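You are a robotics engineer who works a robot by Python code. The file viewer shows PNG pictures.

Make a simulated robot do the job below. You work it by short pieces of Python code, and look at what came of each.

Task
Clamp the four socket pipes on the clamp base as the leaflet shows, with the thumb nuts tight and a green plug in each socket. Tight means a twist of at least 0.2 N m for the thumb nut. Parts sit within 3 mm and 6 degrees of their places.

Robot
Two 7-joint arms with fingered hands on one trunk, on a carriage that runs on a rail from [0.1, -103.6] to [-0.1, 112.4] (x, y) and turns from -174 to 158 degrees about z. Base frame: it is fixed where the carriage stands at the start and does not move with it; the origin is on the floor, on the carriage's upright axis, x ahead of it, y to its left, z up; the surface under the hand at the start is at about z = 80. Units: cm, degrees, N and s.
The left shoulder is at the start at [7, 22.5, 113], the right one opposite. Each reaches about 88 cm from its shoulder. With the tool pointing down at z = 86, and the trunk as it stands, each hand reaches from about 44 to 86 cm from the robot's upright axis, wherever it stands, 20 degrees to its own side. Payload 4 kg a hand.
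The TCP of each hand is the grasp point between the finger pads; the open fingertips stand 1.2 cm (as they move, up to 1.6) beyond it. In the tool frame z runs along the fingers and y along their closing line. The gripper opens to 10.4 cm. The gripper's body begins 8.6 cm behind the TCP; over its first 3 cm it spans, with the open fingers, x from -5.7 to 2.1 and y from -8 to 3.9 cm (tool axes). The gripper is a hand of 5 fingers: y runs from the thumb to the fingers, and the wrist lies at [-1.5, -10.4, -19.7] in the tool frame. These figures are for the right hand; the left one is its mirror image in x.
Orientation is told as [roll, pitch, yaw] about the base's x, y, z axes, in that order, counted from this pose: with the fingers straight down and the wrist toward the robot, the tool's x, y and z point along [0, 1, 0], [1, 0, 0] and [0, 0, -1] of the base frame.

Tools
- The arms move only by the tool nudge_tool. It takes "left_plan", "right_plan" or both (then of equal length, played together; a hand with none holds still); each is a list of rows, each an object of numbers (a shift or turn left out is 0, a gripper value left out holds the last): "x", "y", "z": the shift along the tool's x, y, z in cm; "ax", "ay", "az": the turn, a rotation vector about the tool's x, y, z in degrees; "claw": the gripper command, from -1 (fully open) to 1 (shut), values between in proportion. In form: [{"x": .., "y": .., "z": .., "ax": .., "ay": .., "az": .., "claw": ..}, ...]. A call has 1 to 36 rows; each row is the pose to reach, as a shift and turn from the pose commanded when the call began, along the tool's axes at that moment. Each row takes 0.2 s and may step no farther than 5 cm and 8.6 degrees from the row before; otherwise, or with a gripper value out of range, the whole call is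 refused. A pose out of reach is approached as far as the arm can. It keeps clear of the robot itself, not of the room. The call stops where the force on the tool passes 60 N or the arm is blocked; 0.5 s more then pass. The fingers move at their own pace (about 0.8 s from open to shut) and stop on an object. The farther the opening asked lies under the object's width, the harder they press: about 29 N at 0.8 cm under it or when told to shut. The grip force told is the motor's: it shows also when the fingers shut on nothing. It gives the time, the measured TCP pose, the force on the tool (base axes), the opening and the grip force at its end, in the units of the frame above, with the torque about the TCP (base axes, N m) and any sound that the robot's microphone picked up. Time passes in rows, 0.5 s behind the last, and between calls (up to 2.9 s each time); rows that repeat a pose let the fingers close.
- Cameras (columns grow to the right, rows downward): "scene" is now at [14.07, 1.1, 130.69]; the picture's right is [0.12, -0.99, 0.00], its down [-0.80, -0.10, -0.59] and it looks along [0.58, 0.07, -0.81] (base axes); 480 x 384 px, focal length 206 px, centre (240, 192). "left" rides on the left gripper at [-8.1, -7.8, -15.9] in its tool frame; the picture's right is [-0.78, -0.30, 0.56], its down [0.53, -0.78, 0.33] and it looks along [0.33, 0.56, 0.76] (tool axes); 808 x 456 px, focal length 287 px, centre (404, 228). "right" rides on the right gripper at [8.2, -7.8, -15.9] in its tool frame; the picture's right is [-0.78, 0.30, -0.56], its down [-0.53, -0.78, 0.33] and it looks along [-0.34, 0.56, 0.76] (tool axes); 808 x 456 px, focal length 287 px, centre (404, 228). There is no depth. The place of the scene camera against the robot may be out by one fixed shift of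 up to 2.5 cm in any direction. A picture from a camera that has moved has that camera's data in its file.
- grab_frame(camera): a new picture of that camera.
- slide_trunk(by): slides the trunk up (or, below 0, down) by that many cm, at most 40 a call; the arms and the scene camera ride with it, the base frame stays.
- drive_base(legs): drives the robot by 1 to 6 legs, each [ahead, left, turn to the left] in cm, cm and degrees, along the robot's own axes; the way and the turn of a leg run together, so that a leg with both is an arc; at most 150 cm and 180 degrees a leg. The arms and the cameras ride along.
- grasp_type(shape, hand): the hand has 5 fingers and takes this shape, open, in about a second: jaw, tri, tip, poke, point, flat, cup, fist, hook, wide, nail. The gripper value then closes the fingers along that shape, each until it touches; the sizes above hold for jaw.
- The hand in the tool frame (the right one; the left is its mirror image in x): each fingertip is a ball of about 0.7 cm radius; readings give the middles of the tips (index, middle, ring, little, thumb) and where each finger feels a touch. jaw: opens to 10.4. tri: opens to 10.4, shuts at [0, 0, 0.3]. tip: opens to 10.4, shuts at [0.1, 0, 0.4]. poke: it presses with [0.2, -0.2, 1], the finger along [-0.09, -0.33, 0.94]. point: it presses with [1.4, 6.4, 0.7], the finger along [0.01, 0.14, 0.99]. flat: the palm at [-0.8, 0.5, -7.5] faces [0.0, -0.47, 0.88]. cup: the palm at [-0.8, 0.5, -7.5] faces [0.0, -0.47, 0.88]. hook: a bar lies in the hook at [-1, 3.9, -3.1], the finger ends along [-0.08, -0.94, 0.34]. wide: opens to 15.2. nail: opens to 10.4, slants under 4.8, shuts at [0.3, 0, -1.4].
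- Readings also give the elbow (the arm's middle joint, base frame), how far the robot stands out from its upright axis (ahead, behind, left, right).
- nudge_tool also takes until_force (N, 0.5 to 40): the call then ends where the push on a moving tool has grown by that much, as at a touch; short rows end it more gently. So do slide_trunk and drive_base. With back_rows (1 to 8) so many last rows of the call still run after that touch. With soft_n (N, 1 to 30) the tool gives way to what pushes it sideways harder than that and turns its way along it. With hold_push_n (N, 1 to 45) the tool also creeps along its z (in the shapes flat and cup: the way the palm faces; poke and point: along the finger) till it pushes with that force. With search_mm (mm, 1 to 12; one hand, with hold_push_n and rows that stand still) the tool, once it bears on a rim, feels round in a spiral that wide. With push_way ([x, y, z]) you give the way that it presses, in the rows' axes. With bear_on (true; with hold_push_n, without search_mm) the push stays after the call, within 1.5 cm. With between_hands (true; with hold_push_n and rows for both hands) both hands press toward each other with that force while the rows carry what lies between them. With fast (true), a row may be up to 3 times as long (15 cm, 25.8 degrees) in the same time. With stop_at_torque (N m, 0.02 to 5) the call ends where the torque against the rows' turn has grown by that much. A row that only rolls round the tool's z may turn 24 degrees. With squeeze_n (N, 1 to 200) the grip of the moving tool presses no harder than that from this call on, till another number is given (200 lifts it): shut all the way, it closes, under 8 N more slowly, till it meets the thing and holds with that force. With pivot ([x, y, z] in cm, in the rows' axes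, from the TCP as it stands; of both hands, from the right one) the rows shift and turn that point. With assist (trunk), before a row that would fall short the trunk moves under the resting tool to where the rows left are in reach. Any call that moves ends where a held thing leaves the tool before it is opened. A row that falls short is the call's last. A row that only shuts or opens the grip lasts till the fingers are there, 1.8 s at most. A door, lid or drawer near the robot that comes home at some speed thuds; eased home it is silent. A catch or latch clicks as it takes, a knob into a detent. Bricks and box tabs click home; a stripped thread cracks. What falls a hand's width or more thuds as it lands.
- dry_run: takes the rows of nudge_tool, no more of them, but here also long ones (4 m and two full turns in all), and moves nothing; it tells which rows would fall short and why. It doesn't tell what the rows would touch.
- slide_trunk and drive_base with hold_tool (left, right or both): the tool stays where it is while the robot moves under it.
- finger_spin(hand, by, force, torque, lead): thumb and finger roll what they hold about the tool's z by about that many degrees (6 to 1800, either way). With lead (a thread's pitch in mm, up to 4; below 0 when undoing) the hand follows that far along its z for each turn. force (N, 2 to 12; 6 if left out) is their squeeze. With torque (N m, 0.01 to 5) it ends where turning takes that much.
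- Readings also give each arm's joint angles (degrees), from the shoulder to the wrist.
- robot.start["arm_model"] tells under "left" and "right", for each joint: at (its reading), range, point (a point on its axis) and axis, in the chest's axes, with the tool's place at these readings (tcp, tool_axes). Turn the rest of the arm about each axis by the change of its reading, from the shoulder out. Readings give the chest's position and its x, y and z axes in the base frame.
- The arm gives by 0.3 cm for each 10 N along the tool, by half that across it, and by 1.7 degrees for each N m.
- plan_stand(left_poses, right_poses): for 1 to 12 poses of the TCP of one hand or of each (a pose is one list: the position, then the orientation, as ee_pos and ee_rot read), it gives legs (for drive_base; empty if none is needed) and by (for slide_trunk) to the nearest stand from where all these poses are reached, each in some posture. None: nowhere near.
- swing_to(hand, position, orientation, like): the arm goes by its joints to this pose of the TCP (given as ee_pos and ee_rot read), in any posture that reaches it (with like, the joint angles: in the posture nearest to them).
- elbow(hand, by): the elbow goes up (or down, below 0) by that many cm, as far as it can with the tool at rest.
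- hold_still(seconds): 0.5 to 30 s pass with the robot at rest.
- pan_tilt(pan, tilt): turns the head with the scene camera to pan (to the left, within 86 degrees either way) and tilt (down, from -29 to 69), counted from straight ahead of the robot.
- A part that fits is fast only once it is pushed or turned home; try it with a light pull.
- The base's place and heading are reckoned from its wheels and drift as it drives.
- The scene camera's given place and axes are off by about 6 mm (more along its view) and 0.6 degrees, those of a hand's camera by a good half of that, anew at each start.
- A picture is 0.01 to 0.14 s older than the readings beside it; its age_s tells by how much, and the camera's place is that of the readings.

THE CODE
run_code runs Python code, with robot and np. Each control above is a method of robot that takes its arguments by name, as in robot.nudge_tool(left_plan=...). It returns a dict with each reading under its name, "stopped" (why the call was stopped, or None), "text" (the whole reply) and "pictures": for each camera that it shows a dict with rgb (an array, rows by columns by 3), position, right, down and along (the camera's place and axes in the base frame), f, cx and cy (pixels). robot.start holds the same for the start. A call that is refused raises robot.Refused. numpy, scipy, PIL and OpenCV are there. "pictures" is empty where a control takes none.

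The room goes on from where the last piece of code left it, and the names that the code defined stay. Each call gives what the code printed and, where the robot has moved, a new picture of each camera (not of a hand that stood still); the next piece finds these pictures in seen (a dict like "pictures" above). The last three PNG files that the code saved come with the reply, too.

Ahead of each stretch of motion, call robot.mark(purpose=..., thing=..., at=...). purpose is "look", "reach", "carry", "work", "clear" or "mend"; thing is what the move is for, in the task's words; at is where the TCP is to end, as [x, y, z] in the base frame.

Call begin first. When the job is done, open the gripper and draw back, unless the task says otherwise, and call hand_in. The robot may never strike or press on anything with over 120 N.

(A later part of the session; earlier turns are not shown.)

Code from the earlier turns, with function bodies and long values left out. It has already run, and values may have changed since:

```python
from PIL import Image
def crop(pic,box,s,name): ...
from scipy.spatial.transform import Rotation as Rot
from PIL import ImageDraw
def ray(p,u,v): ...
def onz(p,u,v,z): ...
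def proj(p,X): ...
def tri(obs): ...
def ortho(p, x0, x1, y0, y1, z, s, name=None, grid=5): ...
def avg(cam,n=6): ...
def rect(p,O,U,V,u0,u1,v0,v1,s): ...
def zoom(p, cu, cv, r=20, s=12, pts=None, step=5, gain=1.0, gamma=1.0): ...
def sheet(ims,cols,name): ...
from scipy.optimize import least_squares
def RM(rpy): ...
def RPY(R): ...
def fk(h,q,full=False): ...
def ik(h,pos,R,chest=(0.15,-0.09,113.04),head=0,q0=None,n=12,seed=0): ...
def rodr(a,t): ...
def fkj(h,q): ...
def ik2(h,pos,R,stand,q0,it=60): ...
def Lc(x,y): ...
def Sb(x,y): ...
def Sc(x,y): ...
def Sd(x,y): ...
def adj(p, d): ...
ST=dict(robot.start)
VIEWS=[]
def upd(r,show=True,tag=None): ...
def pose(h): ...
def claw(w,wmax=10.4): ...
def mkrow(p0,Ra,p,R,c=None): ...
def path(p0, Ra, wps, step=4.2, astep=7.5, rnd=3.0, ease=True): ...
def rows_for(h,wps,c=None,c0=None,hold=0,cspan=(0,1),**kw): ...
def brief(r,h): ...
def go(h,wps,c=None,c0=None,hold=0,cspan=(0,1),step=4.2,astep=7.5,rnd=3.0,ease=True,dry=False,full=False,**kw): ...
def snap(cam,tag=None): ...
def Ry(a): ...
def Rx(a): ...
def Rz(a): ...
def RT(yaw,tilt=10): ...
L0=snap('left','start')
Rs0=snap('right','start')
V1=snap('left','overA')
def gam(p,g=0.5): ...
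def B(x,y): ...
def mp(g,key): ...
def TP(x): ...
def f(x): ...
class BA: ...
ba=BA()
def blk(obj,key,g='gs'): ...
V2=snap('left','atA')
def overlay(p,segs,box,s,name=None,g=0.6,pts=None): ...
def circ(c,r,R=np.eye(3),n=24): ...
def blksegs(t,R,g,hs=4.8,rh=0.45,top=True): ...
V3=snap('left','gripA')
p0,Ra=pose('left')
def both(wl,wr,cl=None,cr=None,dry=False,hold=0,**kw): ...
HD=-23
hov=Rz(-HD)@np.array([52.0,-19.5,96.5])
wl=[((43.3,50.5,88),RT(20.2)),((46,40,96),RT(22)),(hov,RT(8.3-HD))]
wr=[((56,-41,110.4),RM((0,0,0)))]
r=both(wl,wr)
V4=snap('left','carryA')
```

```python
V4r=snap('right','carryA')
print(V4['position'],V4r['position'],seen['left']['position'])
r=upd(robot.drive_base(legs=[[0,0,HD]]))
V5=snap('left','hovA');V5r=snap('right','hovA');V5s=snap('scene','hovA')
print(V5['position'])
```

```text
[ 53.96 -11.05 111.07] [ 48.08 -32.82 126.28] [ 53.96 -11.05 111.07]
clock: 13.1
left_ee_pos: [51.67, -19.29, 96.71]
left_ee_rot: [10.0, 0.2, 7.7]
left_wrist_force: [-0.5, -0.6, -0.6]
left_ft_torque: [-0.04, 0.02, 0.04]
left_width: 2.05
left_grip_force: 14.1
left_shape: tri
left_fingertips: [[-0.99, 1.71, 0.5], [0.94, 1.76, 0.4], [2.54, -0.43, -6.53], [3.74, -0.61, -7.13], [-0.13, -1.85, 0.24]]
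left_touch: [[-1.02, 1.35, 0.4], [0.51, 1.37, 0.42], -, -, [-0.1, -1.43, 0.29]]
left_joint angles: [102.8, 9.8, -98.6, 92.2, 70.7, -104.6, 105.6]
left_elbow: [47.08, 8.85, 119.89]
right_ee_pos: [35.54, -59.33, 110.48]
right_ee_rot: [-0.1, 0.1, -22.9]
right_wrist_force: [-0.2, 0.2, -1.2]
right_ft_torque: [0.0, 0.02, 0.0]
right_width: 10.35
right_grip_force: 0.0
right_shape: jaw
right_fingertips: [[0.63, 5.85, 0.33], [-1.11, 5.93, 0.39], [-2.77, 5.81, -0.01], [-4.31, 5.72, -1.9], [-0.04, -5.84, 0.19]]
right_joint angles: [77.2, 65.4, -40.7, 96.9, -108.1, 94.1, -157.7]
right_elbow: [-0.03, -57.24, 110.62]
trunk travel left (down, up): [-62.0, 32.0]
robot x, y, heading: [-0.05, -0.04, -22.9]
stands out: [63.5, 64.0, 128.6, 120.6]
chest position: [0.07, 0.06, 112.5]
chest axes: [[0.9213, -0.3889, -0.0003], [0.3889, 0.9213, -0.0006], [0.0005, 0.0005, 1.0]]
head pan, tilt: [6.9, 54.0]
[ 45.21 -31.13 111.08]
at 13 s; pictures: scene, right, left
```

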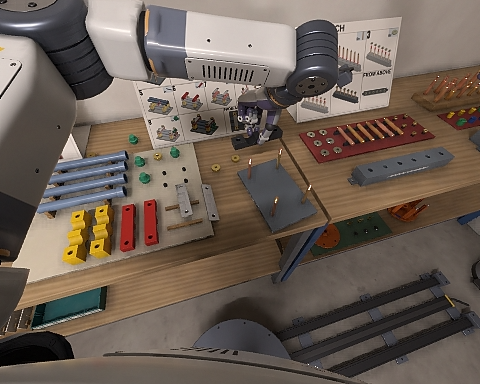

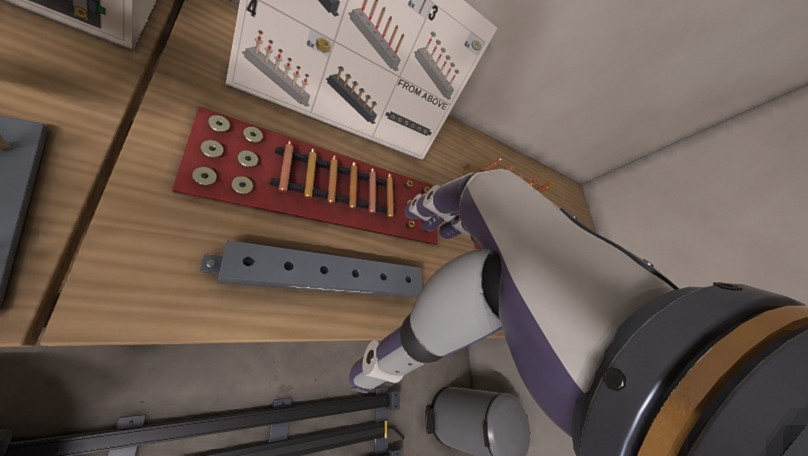

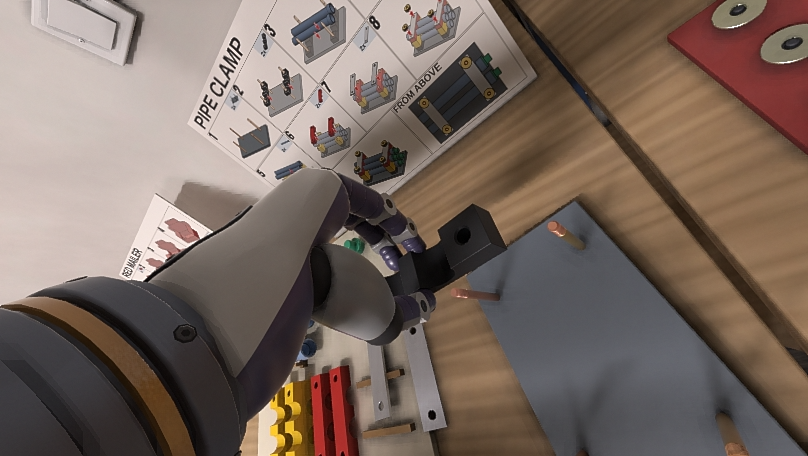

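```python
sheet([zoom(gam(V5,.7),566,230,30,8),zoom(gam(V5,.7),476,295,30,8),zoom(gam(V5,.7),730,430,30,8),zoom(gam(V5,.7),432,412,30,8),zoom(gam(V5,.7),590,215,30,8),zoom(gam(V5,.7),525,78,30,8)],3,'a.png')
zoom(gam(V5,.45),450,255,64,10).save('b.png')
sheet([zoom(V4,646,254,20,8),zoom(V4,778,214,20,8),zoom(V4,592,330,20,8),zoom(V4,508,300,20,8),zoom(V4,511,420,20,8),zoom(V4,461,186,20,8),zoom(V4,500,175,20,8),zoom(V4,560,130,20,8),zoom(V4,775,308,20,8),zoom(V4,432,342,20,8),zoom(V4,428,435,20,8),zoom(V4,420,130,20,8)],4,'c.png')
```

```text
at 13 s; pictures: a.png, b.png, c.png
```

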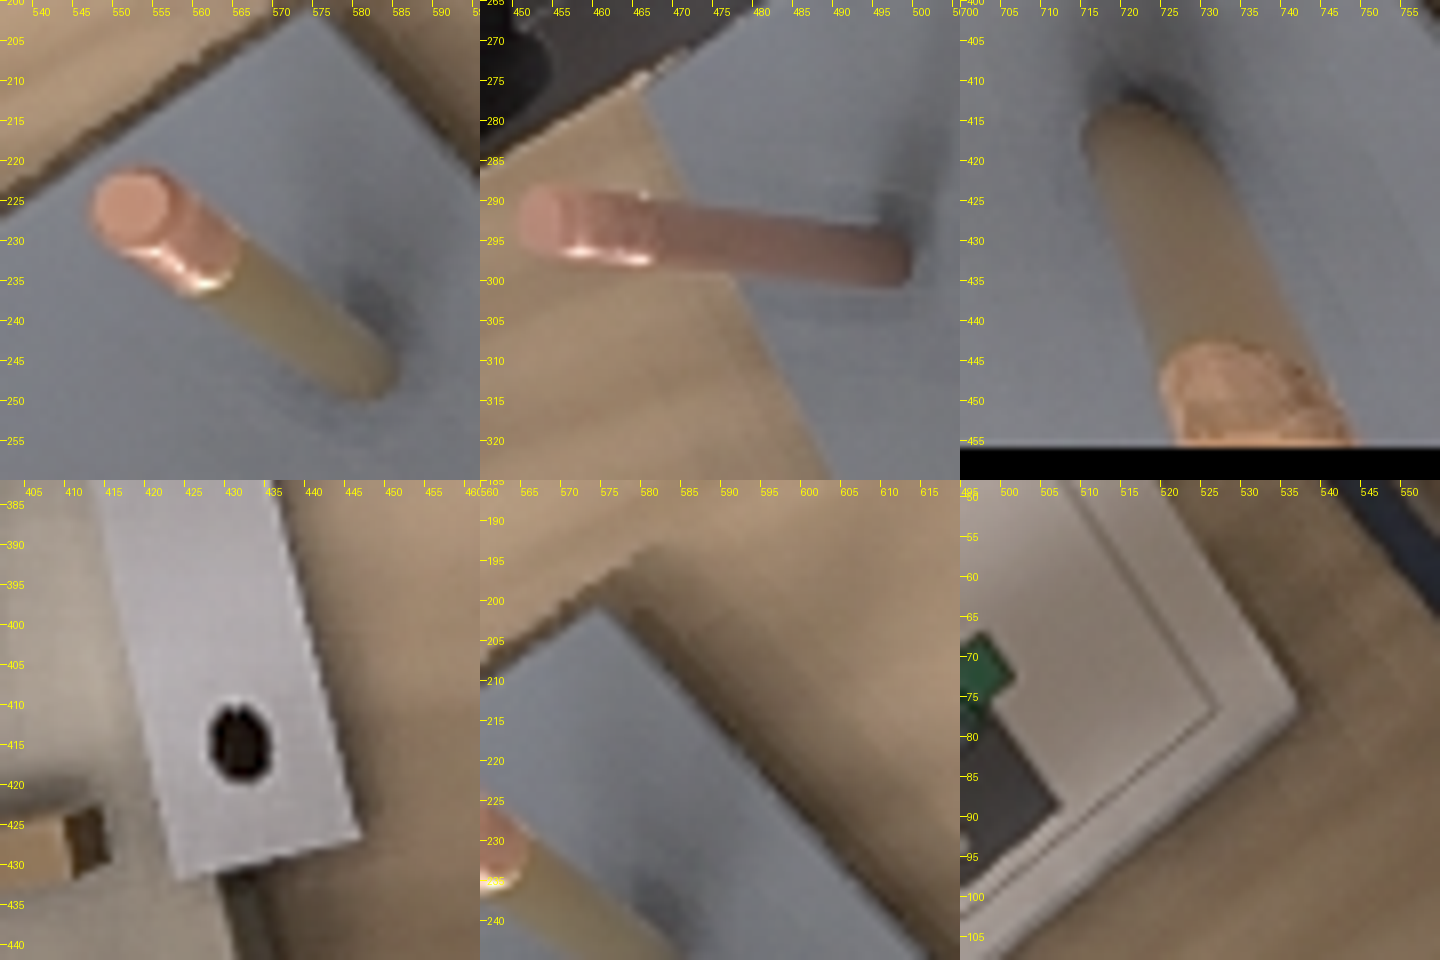

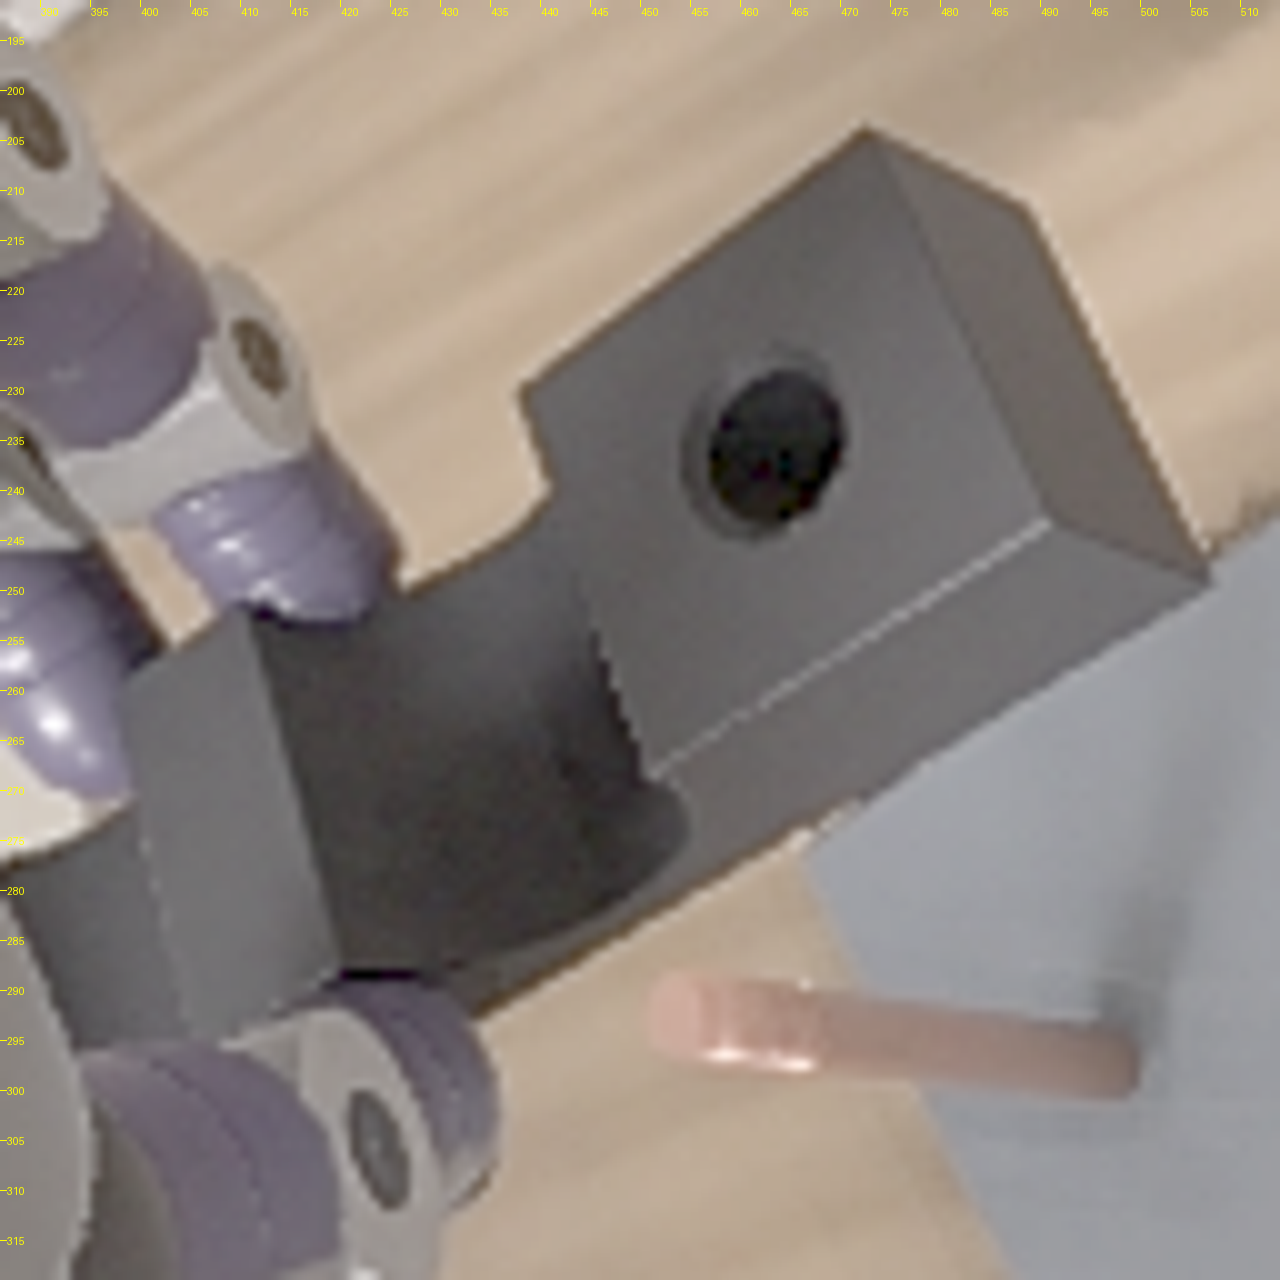

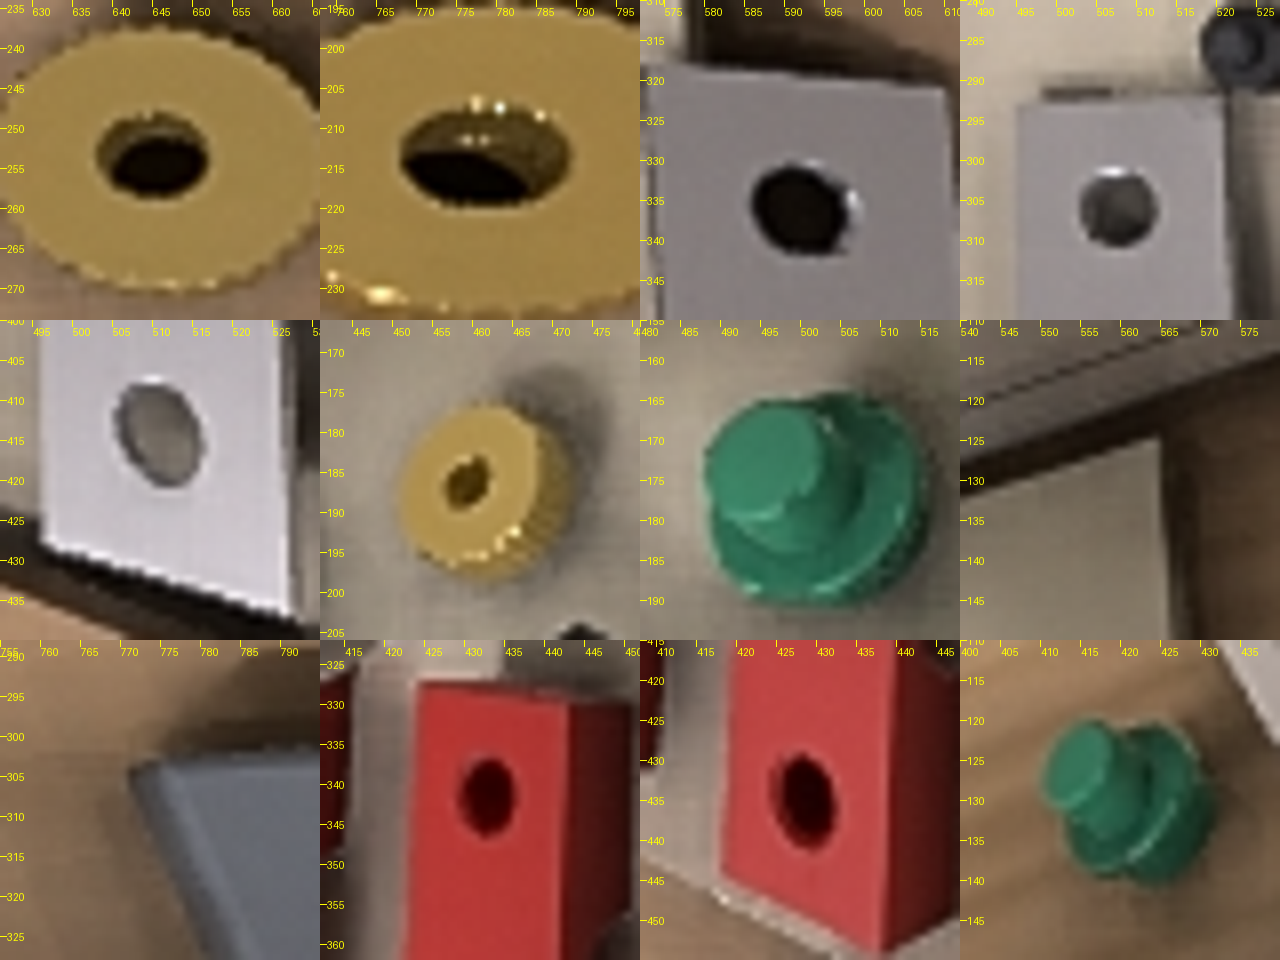

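```python
ba.par('dr1',[0,0,0],[0.3,0.3,0.5])
ba.view('V4',V4,'L');ba.view('V4r',V4r,'R');ba.view('V5',V5,'L','dr1')
for n,uv in {'nut2':(645,253.4),'nut3':(778.6,213.5),'p2h':(592.7,336),'p1h':(507.7,305.9),'p1h2':(510.8,414),'nut1':(459.4,186.3),'plugC':(495.3,172.5),'matFR':(564.8,124.4),'r2f':(432.8,341.5),'r2n':(428.4,435.2),'plugD':(414.8,125.6),'p2c1':(572.3,318),'p2c2':(610,321.2),'p1c1':(495.2,293),'p1c2':(521,292)}.items(): ba.pt(n,'V4',uv,0.4)
ba.pt('leafBR','V5',(537.4,76.3),0.5);ba.pt('p2h2','V5',(432.1,415),0.4,(42,-5,80.8));ba.pt('p2h2','S0',(275.6,218.4),0.5)
ba.extra.append(lambda P:np.array([np.linalg.norm(P['p2h']-P['p2h2'])-2*P['hs'][0],P['p2h'][2]-P['p2h2'][2]])/0.03)
# rigid base: centre x,y, top z, yaw ; half length, half width, stud half pitch, stud height
ba.par('base',[45.3,-23.8,81,8.3]);ba.par('gb',[10.9,7,7,8.5])
def bp(key,name='base'):
    def fn(P):
        sx=1 if key[1]=='F' else -1;sy=1 if key[2]=='L' else -1;g=P['gb']
        loc={'c':[sx*g[0],sy*g[1],0],'t':[sx*g[2],sy*P['hs'][0],g[3]],'b':[sx*g[2],sy*P['hs'][0],0]}[key[0]]
        return P[name][:3]+Rz(P[name][3])@loc
    return fn
ba.extra.append(lambda P:np.r_[P['baseFL']-bp('cFL')(P),P['baseFR']-bp('cFR')(P),P['studFL']-bp('tFL')(P),P['studFR']-bp('tFR')(P),P['studFRb']-bp('bFR')(P)]/0.01)
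for k,uv,sg in [('tFR',(552.4,225.6),.3),('bFR',(582,246.5),.7),('tFL',(453.5,292.5),.3),('bFL',(497.4,297.2),.7),('cFL',(465.6,277.5),.7),('bNR',(721.9,418.5),.8),('cFR',(574.75,200.6),.5)]: ba.add('V5',bp(k),uv,sg,k)
ba.add('V4',bp('cFL'),(774.4,303.6),0.7,'cFL')
for k,uv in [('tNL',Sd(503,583)),('tNR',Sd(893,573)),('bNL',Sd(372,732)),('bNR',Sd(713,720)),('cNL',Sd(337,872)),('cNR',Sd(850,850))]: ba.add('S',bp(k),uv,0.6,k)
# second view of saddle A before the grip
def Z(x,y): return (330+x/6,170+y/6)
for k,uv in {'-E-t':Z(849,201),'-E+t':Z(972,419),'-O-t':Z(640,365),'-O+t':Z(742,580),'-I-t':Z(478,495),'-I+t':Z(560,710),'+I-t':Z(396,556),'+I+t':Z(467,770),'-E+b':Z(1055,456),'-E-b':Z(930,247),'-H0t':Z(794,389)}.items(): ba.add('V2',blk('sA',k),uv,0.4,'A'+k)
ba.extra.append(lambda P:(P['sA'][2]-P['gs'][2]-80.05)/0.15)
ba.solve();ba.show('m_S','m_L','m_R','dr1','base','gb','gs','hs','sA','sB','matFR','nut1','nut2','y1f','r1f','p2h','p2h2')
sheet([zoom(V4r,46,178,20,8),zoom(V4r,130,198,20,8),zoom(V4r,52,252,20,8),zoom(V4r,80,235,20,8),zoom(V4r,173,287,20,8),zoom(V4r,210,272,20,8),zoom(V4r,100,90,20,8),zoom(V4r,298,195,20,8)],4,'a.png')
```

```text
rms 0.3
m_S [-0.01  0.42  1.19  0.24 -0.   -0.16] +- [0.21 0.25 0.17 0.19 0.14 0.11]
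m_L [-0.2   0.24 -0.12 -0.2   0.15  0.47] +- [0.14 0.14 0.12 0.1  0.12 0.11]
m_R [ 0.19  0.01 -0.    0.14 -0.09  0.25] +- [0.16 0.17 0.15 0.17 0.16 0.13]
dr1 [ 0.16  0.24 -0.12] +- [0.1  0.17 0.16]
base [ 45.32 -23.74  81.25   8.39] +- [0.17 0.14 0.17 0.18]
gb [10.93  6.95  6.97  8.4 ] +- [0.05 0.03 0.03 0.08]
gs [6.19 1.38 1.7  3.33 0.7 ] +- [0.03 0.01 0.03 0.02 0.01]
hs [4.8] +- [0.01]
sA [ 4.3240e+01  5.0450e+01  8.1710e+01  2.0000e-02 -2.0000e-02  1.0954e+02] +- [0.15 0.13 0.12 0.1  0.1  0.18]
sB [ 55.02  43.94  82.14 -20.91  -0.27  -3.54] +- [0.15 0.12 0.14 0.51 0.34 0.19]
matFR [72.83 -4.03 80.84] +- [0.15 0.13 0.18]
nut1 [67.91  7.86 82.43] +- [0.14 0.13 0.18]
nut2 [58.64 -9.24 81.49] +- [0.15 0.13 0.17]
y1f [49.05 27.16 84.46] +- [0.15 0.14 0.18]
r1f [49.07 16.19 82.66] +- [0.15 0.13 0.15]
p2h [51.74 -5.04 80.95] +- [0.15 0.13 0.16]
p2h2 [42.15 -5.09 80.95] +- [0.16 0.16 0.16]
at 13 s; pictures: a.png
```

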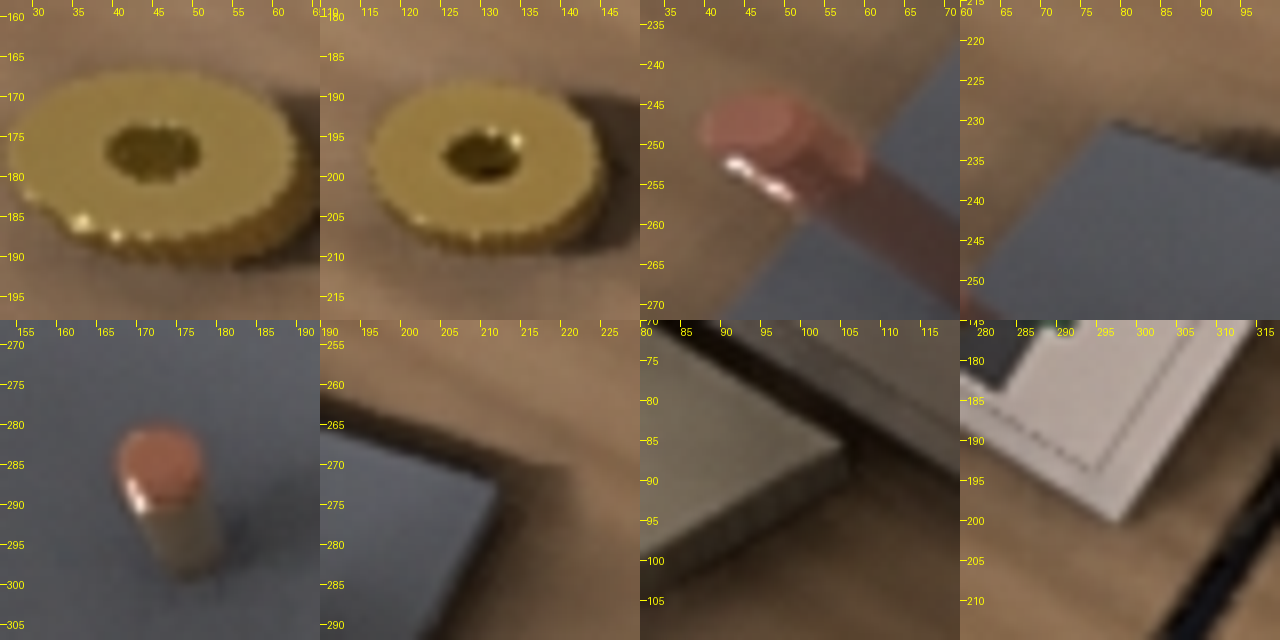

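```python
for n,uv in {'nut2':(45.1,177.1),'nut3':(130.1,197.6),'matFR':(105.4,85.6),'leafBR':(297.8,200.4)}.items(): ba.pt(n,'V4r',uv,0.4)
for k,uv in {'tFL':(46,247.3),'cFL':(78.8,230.3),'tFR':(172.9,284.1),'cFR':(212.1,272.9)}.items(): ba.add('V4r',bp(k),uv,0.4,k)
ba.solve();ba.show('m_L','m_R','dr1','base','gb','hs','n_V5')
DRIFT='dr1'
def w2r(X):
    d=ba.P[DRIFT];return (np.array(X)-[d[0],d[1],0])@Rz(d[2])
def C(p): return adj(p,ba.P['m_'+{'left':'L','right':'R','scene':'S'}[p['cam']]])
# camera in the tool frame
def camtool(p):
    c=C(p);p0,Ra=p['tcp'];q=dict(c);q['position']=Ra.T@(c['position']-p0)
    for k in('right','down','along'): q[k]=Ra.T@c[k]
    return q
for vv in (L0,V1,V2,V3,V4,V5): 
    p0,Ra=vv['tcp'];print((Ra.T@(vv['position']-p0)).round(2),(Ra.T@vv['along']).round(4),(Ra.T@vv['right']).round(4))
def fitpts(cam,obs,x0,g,prior=None):
    def f(x):
        t,R=TP(x);r=[]
        for k,uv in obs.items():
            p=mp(g,k)
            if k[1]=='H': p[0]=np.sign(p[0])*4.8
            r.append((proj(cam,t+R@p)-uv)/0.4)
        if prior: r.append(prior(x))
        return np.concatenate(r)
    s=least_squares(f,x0,loss='soft_l1');sd=np.sqrt(np.diag(np.linalg.pinv(s.jac.T@s.jac)))
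    print('fit',s.x.round(2),'+-',sd.round(2),'rms',(np.sqrt(np.mean(s.fun**2))*0.4).round(2));return s.x
oH={'-E-t':(472.6,203.6),'-E+t':(491.2,242.8),'-O-t':(437.8,230.2),'-O+t':(450.8,269),'-I-t':(411,252),'+I-t':(398.2,259),'-I+t':(420,287.8),'-E+b':(507.4,249.2),'-E-b':(488.5,211.3),'-H0t':(462.6,235.3)}
p0,Ra=V5['tcp'];print(p0,RPY(Ra))
xh=fitpts(C(V5),oH,np.r_[p0+[0,0,.3],0,0,98],ba.P['gs'])
for k in('tFL','tFR','tNL','tNR'): print(k,w2r(bp(k)(ba.P)).round(2))
print('direct',onz(C(V5),552.4,225.6,89.62).round(2),onz(C(V5),453.5,292.5,89.62).round(2))
```

```text
rms 0.3
m_L [-0.19  0.21 -0.11 -0.2   0.11  0.47] +- [0.14 0.14 0.12 0.1  0.12 0.11]
m_R [ 0.16  0.    0.03  0.19 -0.07  0.27] +- [0.15 0.17 0.14 0.15 0.14 0.12]
dr1 [ 0.15  0.21 -0.02] +- [0.1  0.16 0.14]
base [ 45.39 -23.7   81.3    8.49] +- [0.16 0.14 0.15 0.15]
gb [10.92  6.93  6.95  8.38] +- [0.04 0.03 0.03 0.07]
hs [4.79] +- [0.01]
n_V5 [0.   0.   0.   0.01 0.02 0.01] +- [0.03 0.03 0.03 0.07 0.07 0.07]
[ -8.06  -7.82 -15.79] [0.335  0.5567 0.7602] [-0.7763 -0.2943  0.5575]
[ -8.19  -7.84 -16.07] [0.3337 0.5544 0.7624] [-0.7768 -0.2965  0.5556]
[ -8.01  -7.84 -15.94] [0.3315 0.5564 0.7619] [-0.7764 -0.2981  0.5554]
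[ -8.16  -7.79 -16.01] [0.3322 0.5569 0.7614] [-0.776  -0.2974  0.5561]
[ -8.11  -7.79 -15.87] [0.3335 0.5558 0.7616] [-0.7763 -0.2964  0.5563]
[ -8.21  -8.04 -16.01] [0.331  0.5565 0.762 ] [-0.777  -0.2975  0.5547]
[ 51.67 -19.29  96.71] [10.   0.2  7.7]
fit [ 51.67 -19.56  96.96   3.51   3.73  93.49] +- [0.04 0.03 0.06 0.69 0.5  0.35] rms 0.54
tFL [ 51.41 -18.12  89.68]
tFR [ 52.83 -27.61  89.68]
tNL [ 37.66 -20.18  89.68]
tNR [ 39.08 -29.66  89.68]
direct [ 52.86 -27.6   89.62] [ 51.42 -18.07  89.62]
at 13 s; pictures: none, as the robot has not moved
```

```python
from scipy.ndimage import map_coordinates, gaussian_filter
r=ST['last'];p=r['pictures'].get('left') if r['pictures'] else None
print(r['pictures'].keys())
def edgefit(cam,model,x0,iters=((3.0,0.9),(2.0,0.7),(1.5,0.6),(1.2,0.6)),g=0.6,prior=None,mask=None,verbose=True,cams=None):
    # model(x)-> (N,3) points, (N,3) tangents ; looks for the strongest edge along each normal
    cams=cams or [cam];x=np.array(x0,float)
    for rng_,sg in iters:
        data=[]
        for ci,c in enumerate(cams):
            img=gaussian_filter((np.asarray(c['rgb'])/255.)**g,(sg,sg,0))
            P_,T_=model(x) if len(cams)==1 else model(x,ci)
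            uv=proj(c,P_);t=proj(c,P_+0.01*T_)-uv;t/=np.linalg.norm(t,axis=1)[:,None];n=np.stack([-t[:,1],t[:,0]],1)
            ss=np.arange(-rng_-0.5,rng_+0.51,0.125)
            prof=0
            for o in(-0.7,0,0.7):
                Q=uv[:,None]+ss[None,:,None]*n[:,None]+o*t[:,None]-0.5
                prof=prof+np.stack([map_coordinates(img[...,k],[Q[...,1],Q[...,0]],order=3,mode='nearest') for k in range(3)],-1)/3
            gr=np.linalg.norm(prof[:,8:]-prof[:,:-8],axis=2);sc=ss[4:-4]
            k=gr.argmax(1);gm=gr.max(1);ok=(k>0)&(k<len(sc)-1)&(gm>0.008)
            ok&=(uv[:,0]>2)&(uv[:,1]>2)&(uv[:,0]<img.shape[1]-2)&(uv[:,1]<img.shape[0]-2)
            if mask is not None: ok&=mask(uv)
            data.append((uv+sc[k][:,None]*n,n,ok,np.clip(gm/0.04,0.3,1)))
        def f(x):
            r=[]
            for ci,(c,(tg,n,ok,w)) in enumerate(zip(cams,data)):
                P_,_=model(x) if len(cams)==1 else model(x,ci)
                r.append((((proj(c,P_)-tg)*n).sum(1)*w/0.5)[ok])
            if prior: r.append(np.atleast_1d(prior(x)))
            return np.concatenate(r)
        s=least_squares(f,x,loss='cauchy',f_scale=1.0);x=s.x
    sd=np.sqrt(np.diag(np.linalg.pinv(s.jac.T@s.jac)))
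    if verbose: print('edgefit',x.round(2),'+-',sd.round(2),'n',[int(d[2].sum()) for d in data],'med',(np.median(np.abs(s.fun))*0.5).round(2))
    edgefit.data=data
    return x
def seg(a,b,d=0.12,trim=0.12):
    a=np.array(a,float);b=np.array(b,float);Ln=np.linalg.norm(b-a);t=(b-a)/Ln;s=np.arange(trim,Ln-trim+1e-6,d)
    return a+s[:,None]*t,np.tile(t,(len(s),1))
def arc(c,r,a0=0,a1=360,n=24,e1=(1,0,0),e2=(0,1,0)):
    a=np.radians(np.linspace(a0,a1,n,endpoint=(a1-a0<360)))[:,None];e1=np.array(e1,float);e2=np.array(e2,float)
    return np.array(c)+r*(np.cos(a)*e1+np.sin(a)*e2),-np.sin(a)*e1+np.cos(a)*e2
def rigid(parts):
    P_=np.concatenate([p[0] for p in parts]);T_=np.concatenate([p[1] for p in parts])
    def m(x):
        t,R=TP(x);return t+P_@R.T,T_@R.T
    return m
def showfit(cam,model,x,box,s,name,g=0.5,ci=0):
    im=Image.fromarray(gam(cam,g)['rgb']).crop(box);im=im.resize((int(im.width*s),int(im.height*s)),Image.BICUBIC);d=ImageDraw.Draw(im)
    P_=model(x)[0]
    for u in (proj(cam,P_)-box[:2])*s: d.ellipse([u[0]-1.2,u[1]-1.2,u[0]+1.2,u[1]+1.2],fill=(0,255,0))
    if name: im.save(name)
    return im
def heldmodel(g,grooved=True):
    Lh,Wh,H,go_,gi=g[:5]
    parts=[seg((-Lh,-Wh,0),(-go_,-Wh,0)),seg((-Lh,-Wh,0),(-Lh,-Wh,-H)),seg((-Lh,-Wh,-H),(-Lh,Wh,-H)),seg((-Lh,Wh,-H),(-1.6,Wh,-H)),seg((-Lh,-Wh,0),(-Lh,Wh,0)),seg((-Lh,Wh,0),(-go_,Wh,0)),
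           seg((-gi,-Wh+.2,0),(-gi,Wh,0)),seg((-go_,-Wh,0),(-go_,-Wh+.6,0)),seg((-go_,0.3,0),(-go_,Wh,0)),seg((gi,-Wh,0),(gi,Wh-.5,0)),seg((-gi,-Wh,0),(gi,-Wh,0))]
    return rigid(parts)
GS=ba.P['gs'].copy();mS=heldmodel(GS)
xh=edgefit(C(V5),mS,xh)
i1=showfit(C(V5),mS,xh,(386,191,514,319),6,None)
for vv in (V3,V4):
    p0,Ra=vv['tcp'];t5,R5=TP(xh);p5,Ra5=V5['tcp']
    x0=np.r_[p0+Ra@(Ra5.T@(t5-p5)),Rot.from_matrix(Ra@Ra5.T@R5).as_euler('xyz',degrees=True)]
    print(x0.round(2),RPY(Ra));x=edgefit(C(vv),mS,x0)
    if vv is V3: i2=showfit(C(vv),mS,x,(386,191,514,319),6,None)
sheet([i1,i2],2,'a.png')
```

```text
dict_keys([])
edgefit [ 51.62 -19.6   97.09   2.5    3.6   93.03] +- [0.01 0.01 0.02 0.27 0.2  0.15] n [186] med 0.1
[ 43.32  50.23  81.83   2.31   3.48 105.52] [10.1  0.  20.2]
edgefit [ 43.11  50.37  81.98   0.4    1.22 108.18] +- [0.02 0.02 0.03 0.76 0.28 0.33] n [143] med 0.15
[ 55.22   1.84  97.2    2.5    3.6  115.93] [10.   0.2 30.6]
edgefit [ 55.33   2.09  97.11   2.3    2.29 116.22] +- [0.01 0.01 0.02 0.27 0.22 0.16] n [187] med 0.08
at 13 s; pictures: a.png
```

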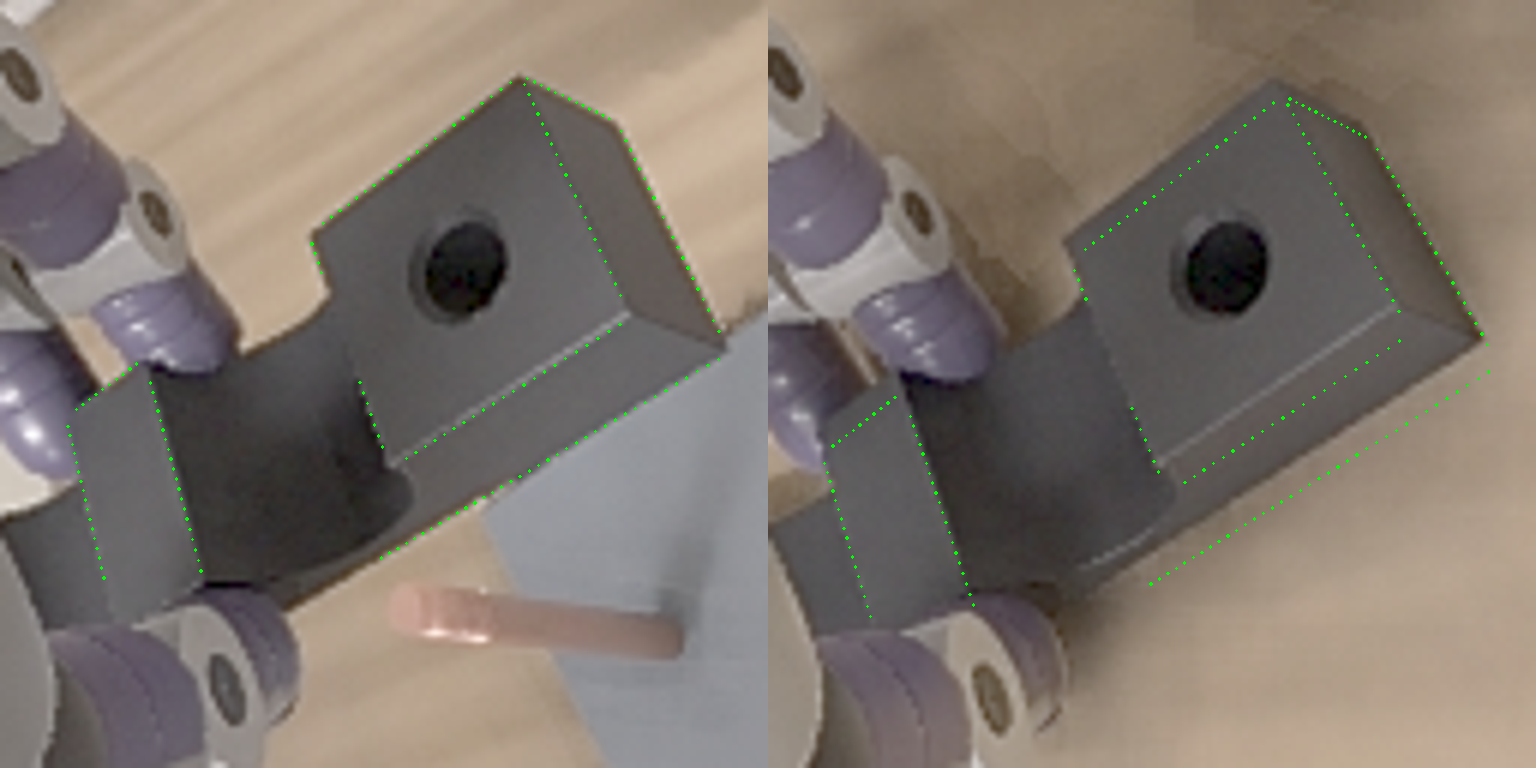

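```python
def heldparts(g):
    Lh,Wh,H,go_,gi=g[:5]
    def sg(a,b,n): 
        a=np.array(a,float);b=np.array(b,float);s=np.linspace(0.08,0.92,n)[:,None];return a+s*(b-a),np.tile((b-a)/np.linalg.norm(b-a),(n,1))
    return [sg((-Lh,-Wh,0),(-go_,-Wh,0),22),sg((-Lh,-Wh,0),(-Lh,-Wh,-H),10),sg((-Lh,-Wh,-H),(-Lh,Wh,-H),20),sg((-Lh,Wh,-H),(-1.6,Wh,-H),34),sg((-Lh,-Wh,0),(-Lh,Wh,0),20),sg((-Lh,Wh,0),(-go_,Wh,0),20),
           sg((-gi,-Wh+.2,0),(-gi,Wh,0),20),sg((-go_,-Wh,0),(-go_,-Wh+.6,0),5),sg((-go_,0.3,0),(-go_,Wh,0),8),sg((gi,-Wh,0),(gi,Wh-.5,0),16),sg((-gi,-Wh,0),(gi,-Wh,0),10)]
def m2(x,ci=0): return rigid(heldparts(x[4:9]))(np.r_[x[:3],0,0,x[3]])
cs=[ba.cam('V1'),ba.cam('V2')]
x=edgefit(None,m2,np.r_[ba.P['sA'][:3],ba.P['sA'][5],ba.P['gs']],cams=cs,prior=lambda x:(x[4]-6.19)/0.01)
sheet([showfit(cs[0],m2,x,(420,220,548,348),6,None),showfit(cs[1],m2,x,(386,191,514,319),6,None)],2,'a.png')
GS=x[4:9].copy();mS=rigid(heldparts(GS))
c3=C(V3)
x3=edgefit(c3,mS,np.r_[43.35,50.55,81.75,0,0,109.5]);print(RPY(V3['tcp'][1]),V3['tcp'][0])
for vv,x0 in((V4,[55.33,2.09,97.11,2.3,2.29,116.2]),(V5,xh)): x5=edgefit(C(vv),mS,x0)
sheet([showfit(c3,mS,x3,(386,191,514,319),6,None),showfit(C(V5),mS,x5,(386,191,514,319),6,None)],2,'b.png')
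```

```text
edgefit [ 43.3   50.53  81.67 109.06   6.24   1.41   1.71   3.31   0.71] +- [0.01 0.03 0.04 0.12 0.02 0.01 0.02 0.01 0.01] n [184, 183] med 0.19
edgefit [ 43.47  50.63  81.78   0.55   0.43 108.15] +- [0.01 0.01 0.02 0.3  0.28 0.19] n [175] med 0.14
[10.1  0.  20.2] [43.3  50.54 81.45]
edgefit [ 55.36   2.24  96.94   2.77   1.92 116.43] +- [0.01 0.01 0.02 0.27 0.21 0.17] n [180] med 0.07
edgefit [ 51.71 -19.47  96.92   3.06   2.92  93.28] +- [0.02 0.01 0.02 0.29 0.26 0.18] n [178] med 0.16
at 13 s; pictures: a.png, b.png
```

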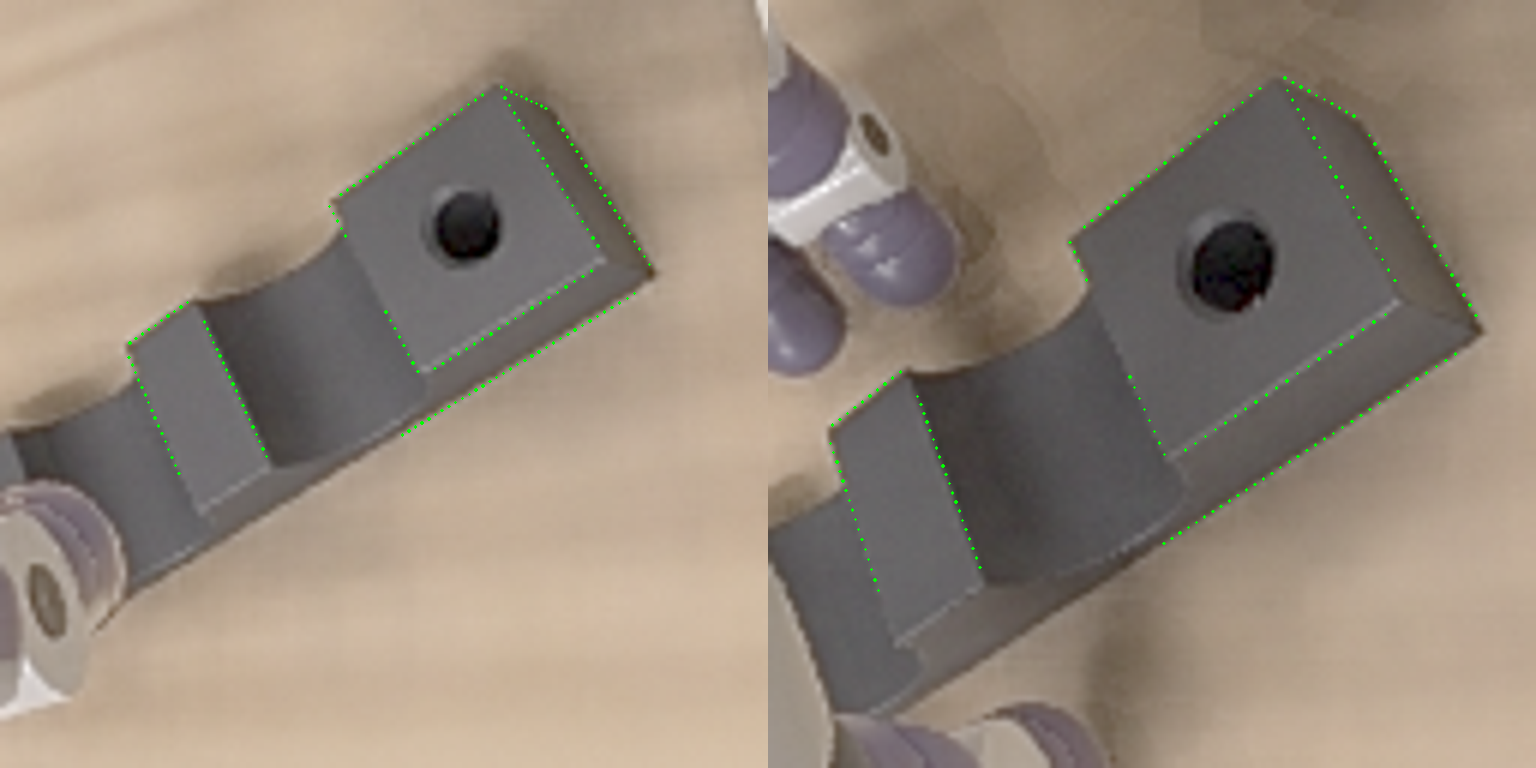

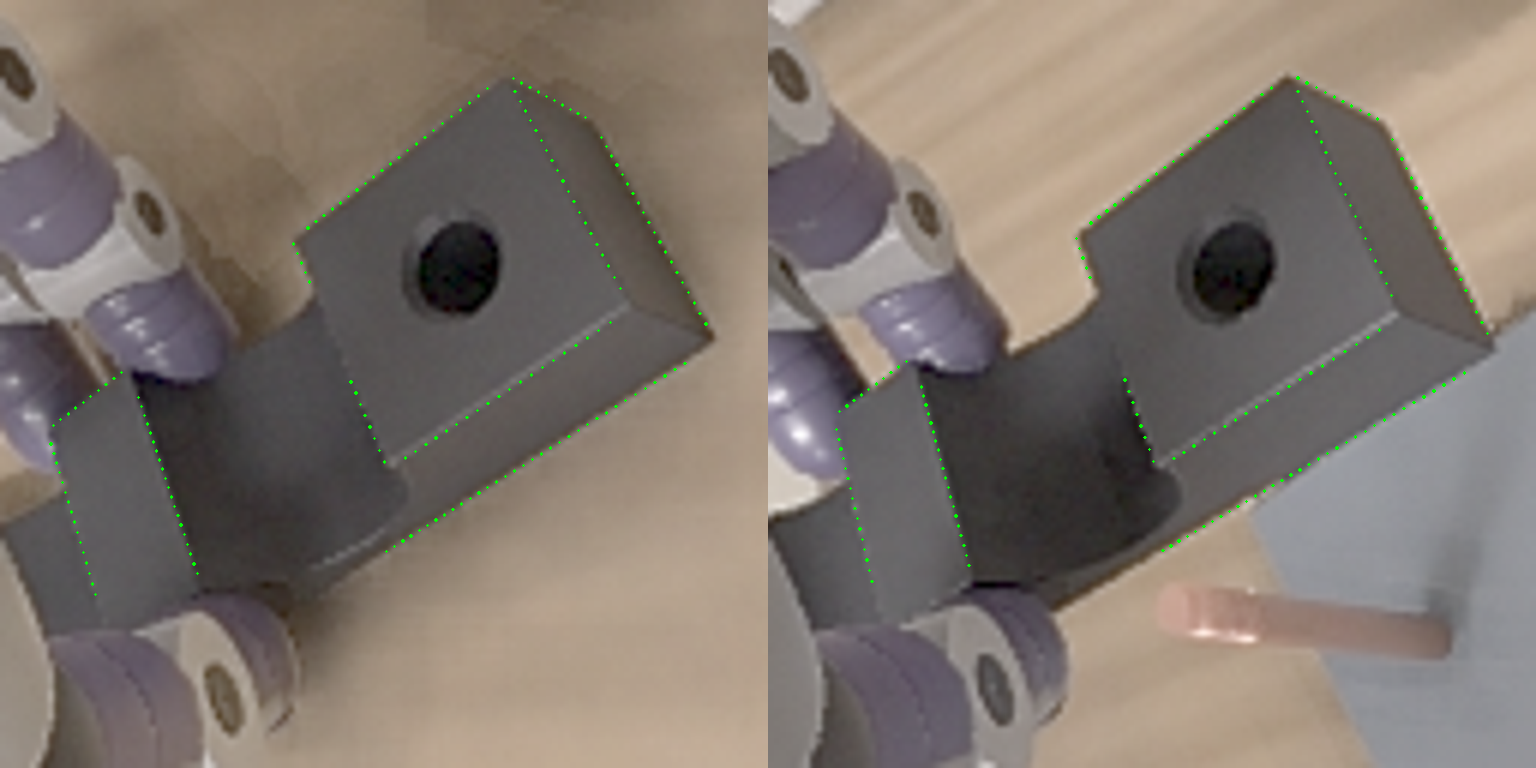

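```python
def orth(M):
    u,_,vt=np.linalg.svd(M);return u@vt
CT={'left':(np.array([-8.13,-7.82,-15.92]),orth(np.array([[-0.7765,-0.2967,0.5559],[0.5355,-0.7767,0.3325],[0.3328,0.5563,0.7615]]).T))}
CT['right']=(CT['left'][0]*[-1,1,1],orth(np.array([[-0.7765,0.2967,-0.5559],[-0.5355,-0.7767,0.3325],[-0.3328,0.5563,0.7615]]).T))
def toolof(p):
    c,Cm=CT[p['cam']];Rt=orth(np.array([p['right'],p['down'],p['along']]).T)@Cm.T
    return np.array(p['position'])-Rt@c,Rt
def snap(cam,tag=None):
    r=robot.grab_frame(camera=cam);p=dict(r['pictures'][cam]);p['cam']=cam;p['tag']=tag
    if cam!='scene':
        p['read']=pose(cam);p['tcp']=toolof(p);ST[cam+'_ee_pos']=p['tcp'][0];ST[cam+'_ee_rot']=RPY(p['tcp'][1])
    VIEWS.append(p);return p
for vv in (L0,V1,V2,V3,V4,V5,Rs0,V4r,V5r): print(toolof(vv)[0].round(2)-vv['tcp'][0],(RPY(toolof(vv)[1])-RPY(vv['tcp'][1])).round(2))
V5b=snap('left');print(V5b['position'],V5b['tcp'][0])
def handfor(view,xpart,tgt_t,tgt_R):
    p0,Ra=toolof(view);t,R=TP(xpart);D=tgt_R@R.T
    return tgt_t+D@(p0-t),D@Ra
x5=edgefit(C(V5b),mS,x5)
FARc=np.array([52.13,-22.85]);BY=8.5
hp=handfor(V5b,x5,np.r_[FARc,92.1],Rz(BY+90));print(hp[0],RPY(hp[1]))
r=go('left',[hp],step=2.0,astep=2.5,hold=1)
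V6=snap('left','aboveFar');print(V6['tcp'][0],RPY(V6['tcp'][1]))
def carryover(v0,x,v1):
    p0,R0_=toolof(v0);p1,R1_=toolof(v1);t,R=TP(x);D=R1_@R0_.T
    return np.r_[p1+D@(t-p0),Rot.from_matrix(D@R).as_euler('xyz',degrees=True)]
x6=edgefit(C(V6),mS,carryover(V5b,x5,V6))
im=showfit(C(V6),mS,x6,(380,170,600,370),6,'a.png')
```

```text
[ 0.01  0.11 -0.11] [ 0.07 -0.1   0.12]
[-0.03 -0.09  0.12] [-0.    0.07  0.1 ]
[-0.04  0.08  0.03] [-0.05  0.02 -0.08]
[ 0.06 -0.03  0.08] [-0.   -0.02 -0.07]
[ 0.    0.04 -0.04] [ 0.02 -0.    0.03]
[-0.19 -0.16  0.06] [-0.1  -0.   -0.06]
[-0.2  -0.03 -0.01] [-0.14  0.06 -0.1 ]
[-0.01 -0.07 -0.1 ] [-0.17  0.05 -0.07]
[ 0.04  0.05 -0.02] [ 0.02 -0.12  0.  ]
[ 45.21 -31.13 111.08] [ 51.48429341 -19.44650767  96.76829328]
edgefit [ 51.71 -19.47  96.92   3.05   2.93  93.27] +- [0.02 0.01 0.02 0.28 0.26 0.18] n [179] med 0.17
[ 51.90801435 -22.8383279   91.93489778] [12.58765741 -3.06487195 12.88013908]
t 14.5 stopped None | pos [51.99, -22.85, 91.96] rot [12.5, -3.0, 12.7] F [0.7, 0.5, 0.4] T [-0.01, -0.03, 0.0] w 2.07 g 14.0 q [97.6, 0.2, -102.5, 80.1, 67.4, -105.6, 108.4]
   > left_touch: [[-0.88, 1.32, 0.38], [0.53, 1.31, 0.44], -, -, [0.02, -1.4, 0.31]]
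   > left joints allow a turn about the tool's z of: [180.0, -50.0]
[ 51.91067423 -22.84472538  92.03462795] [12.56377049 -2.84376201 12.78466463]
edgefit [ 52.11 -22.83  92.23   0.32   0.22  97.35] +- [0.01 0.01 0.02 0.27 0.23 0.18] n [179] med 0.08
at 15 s; pictures: scene, left, a.png
```

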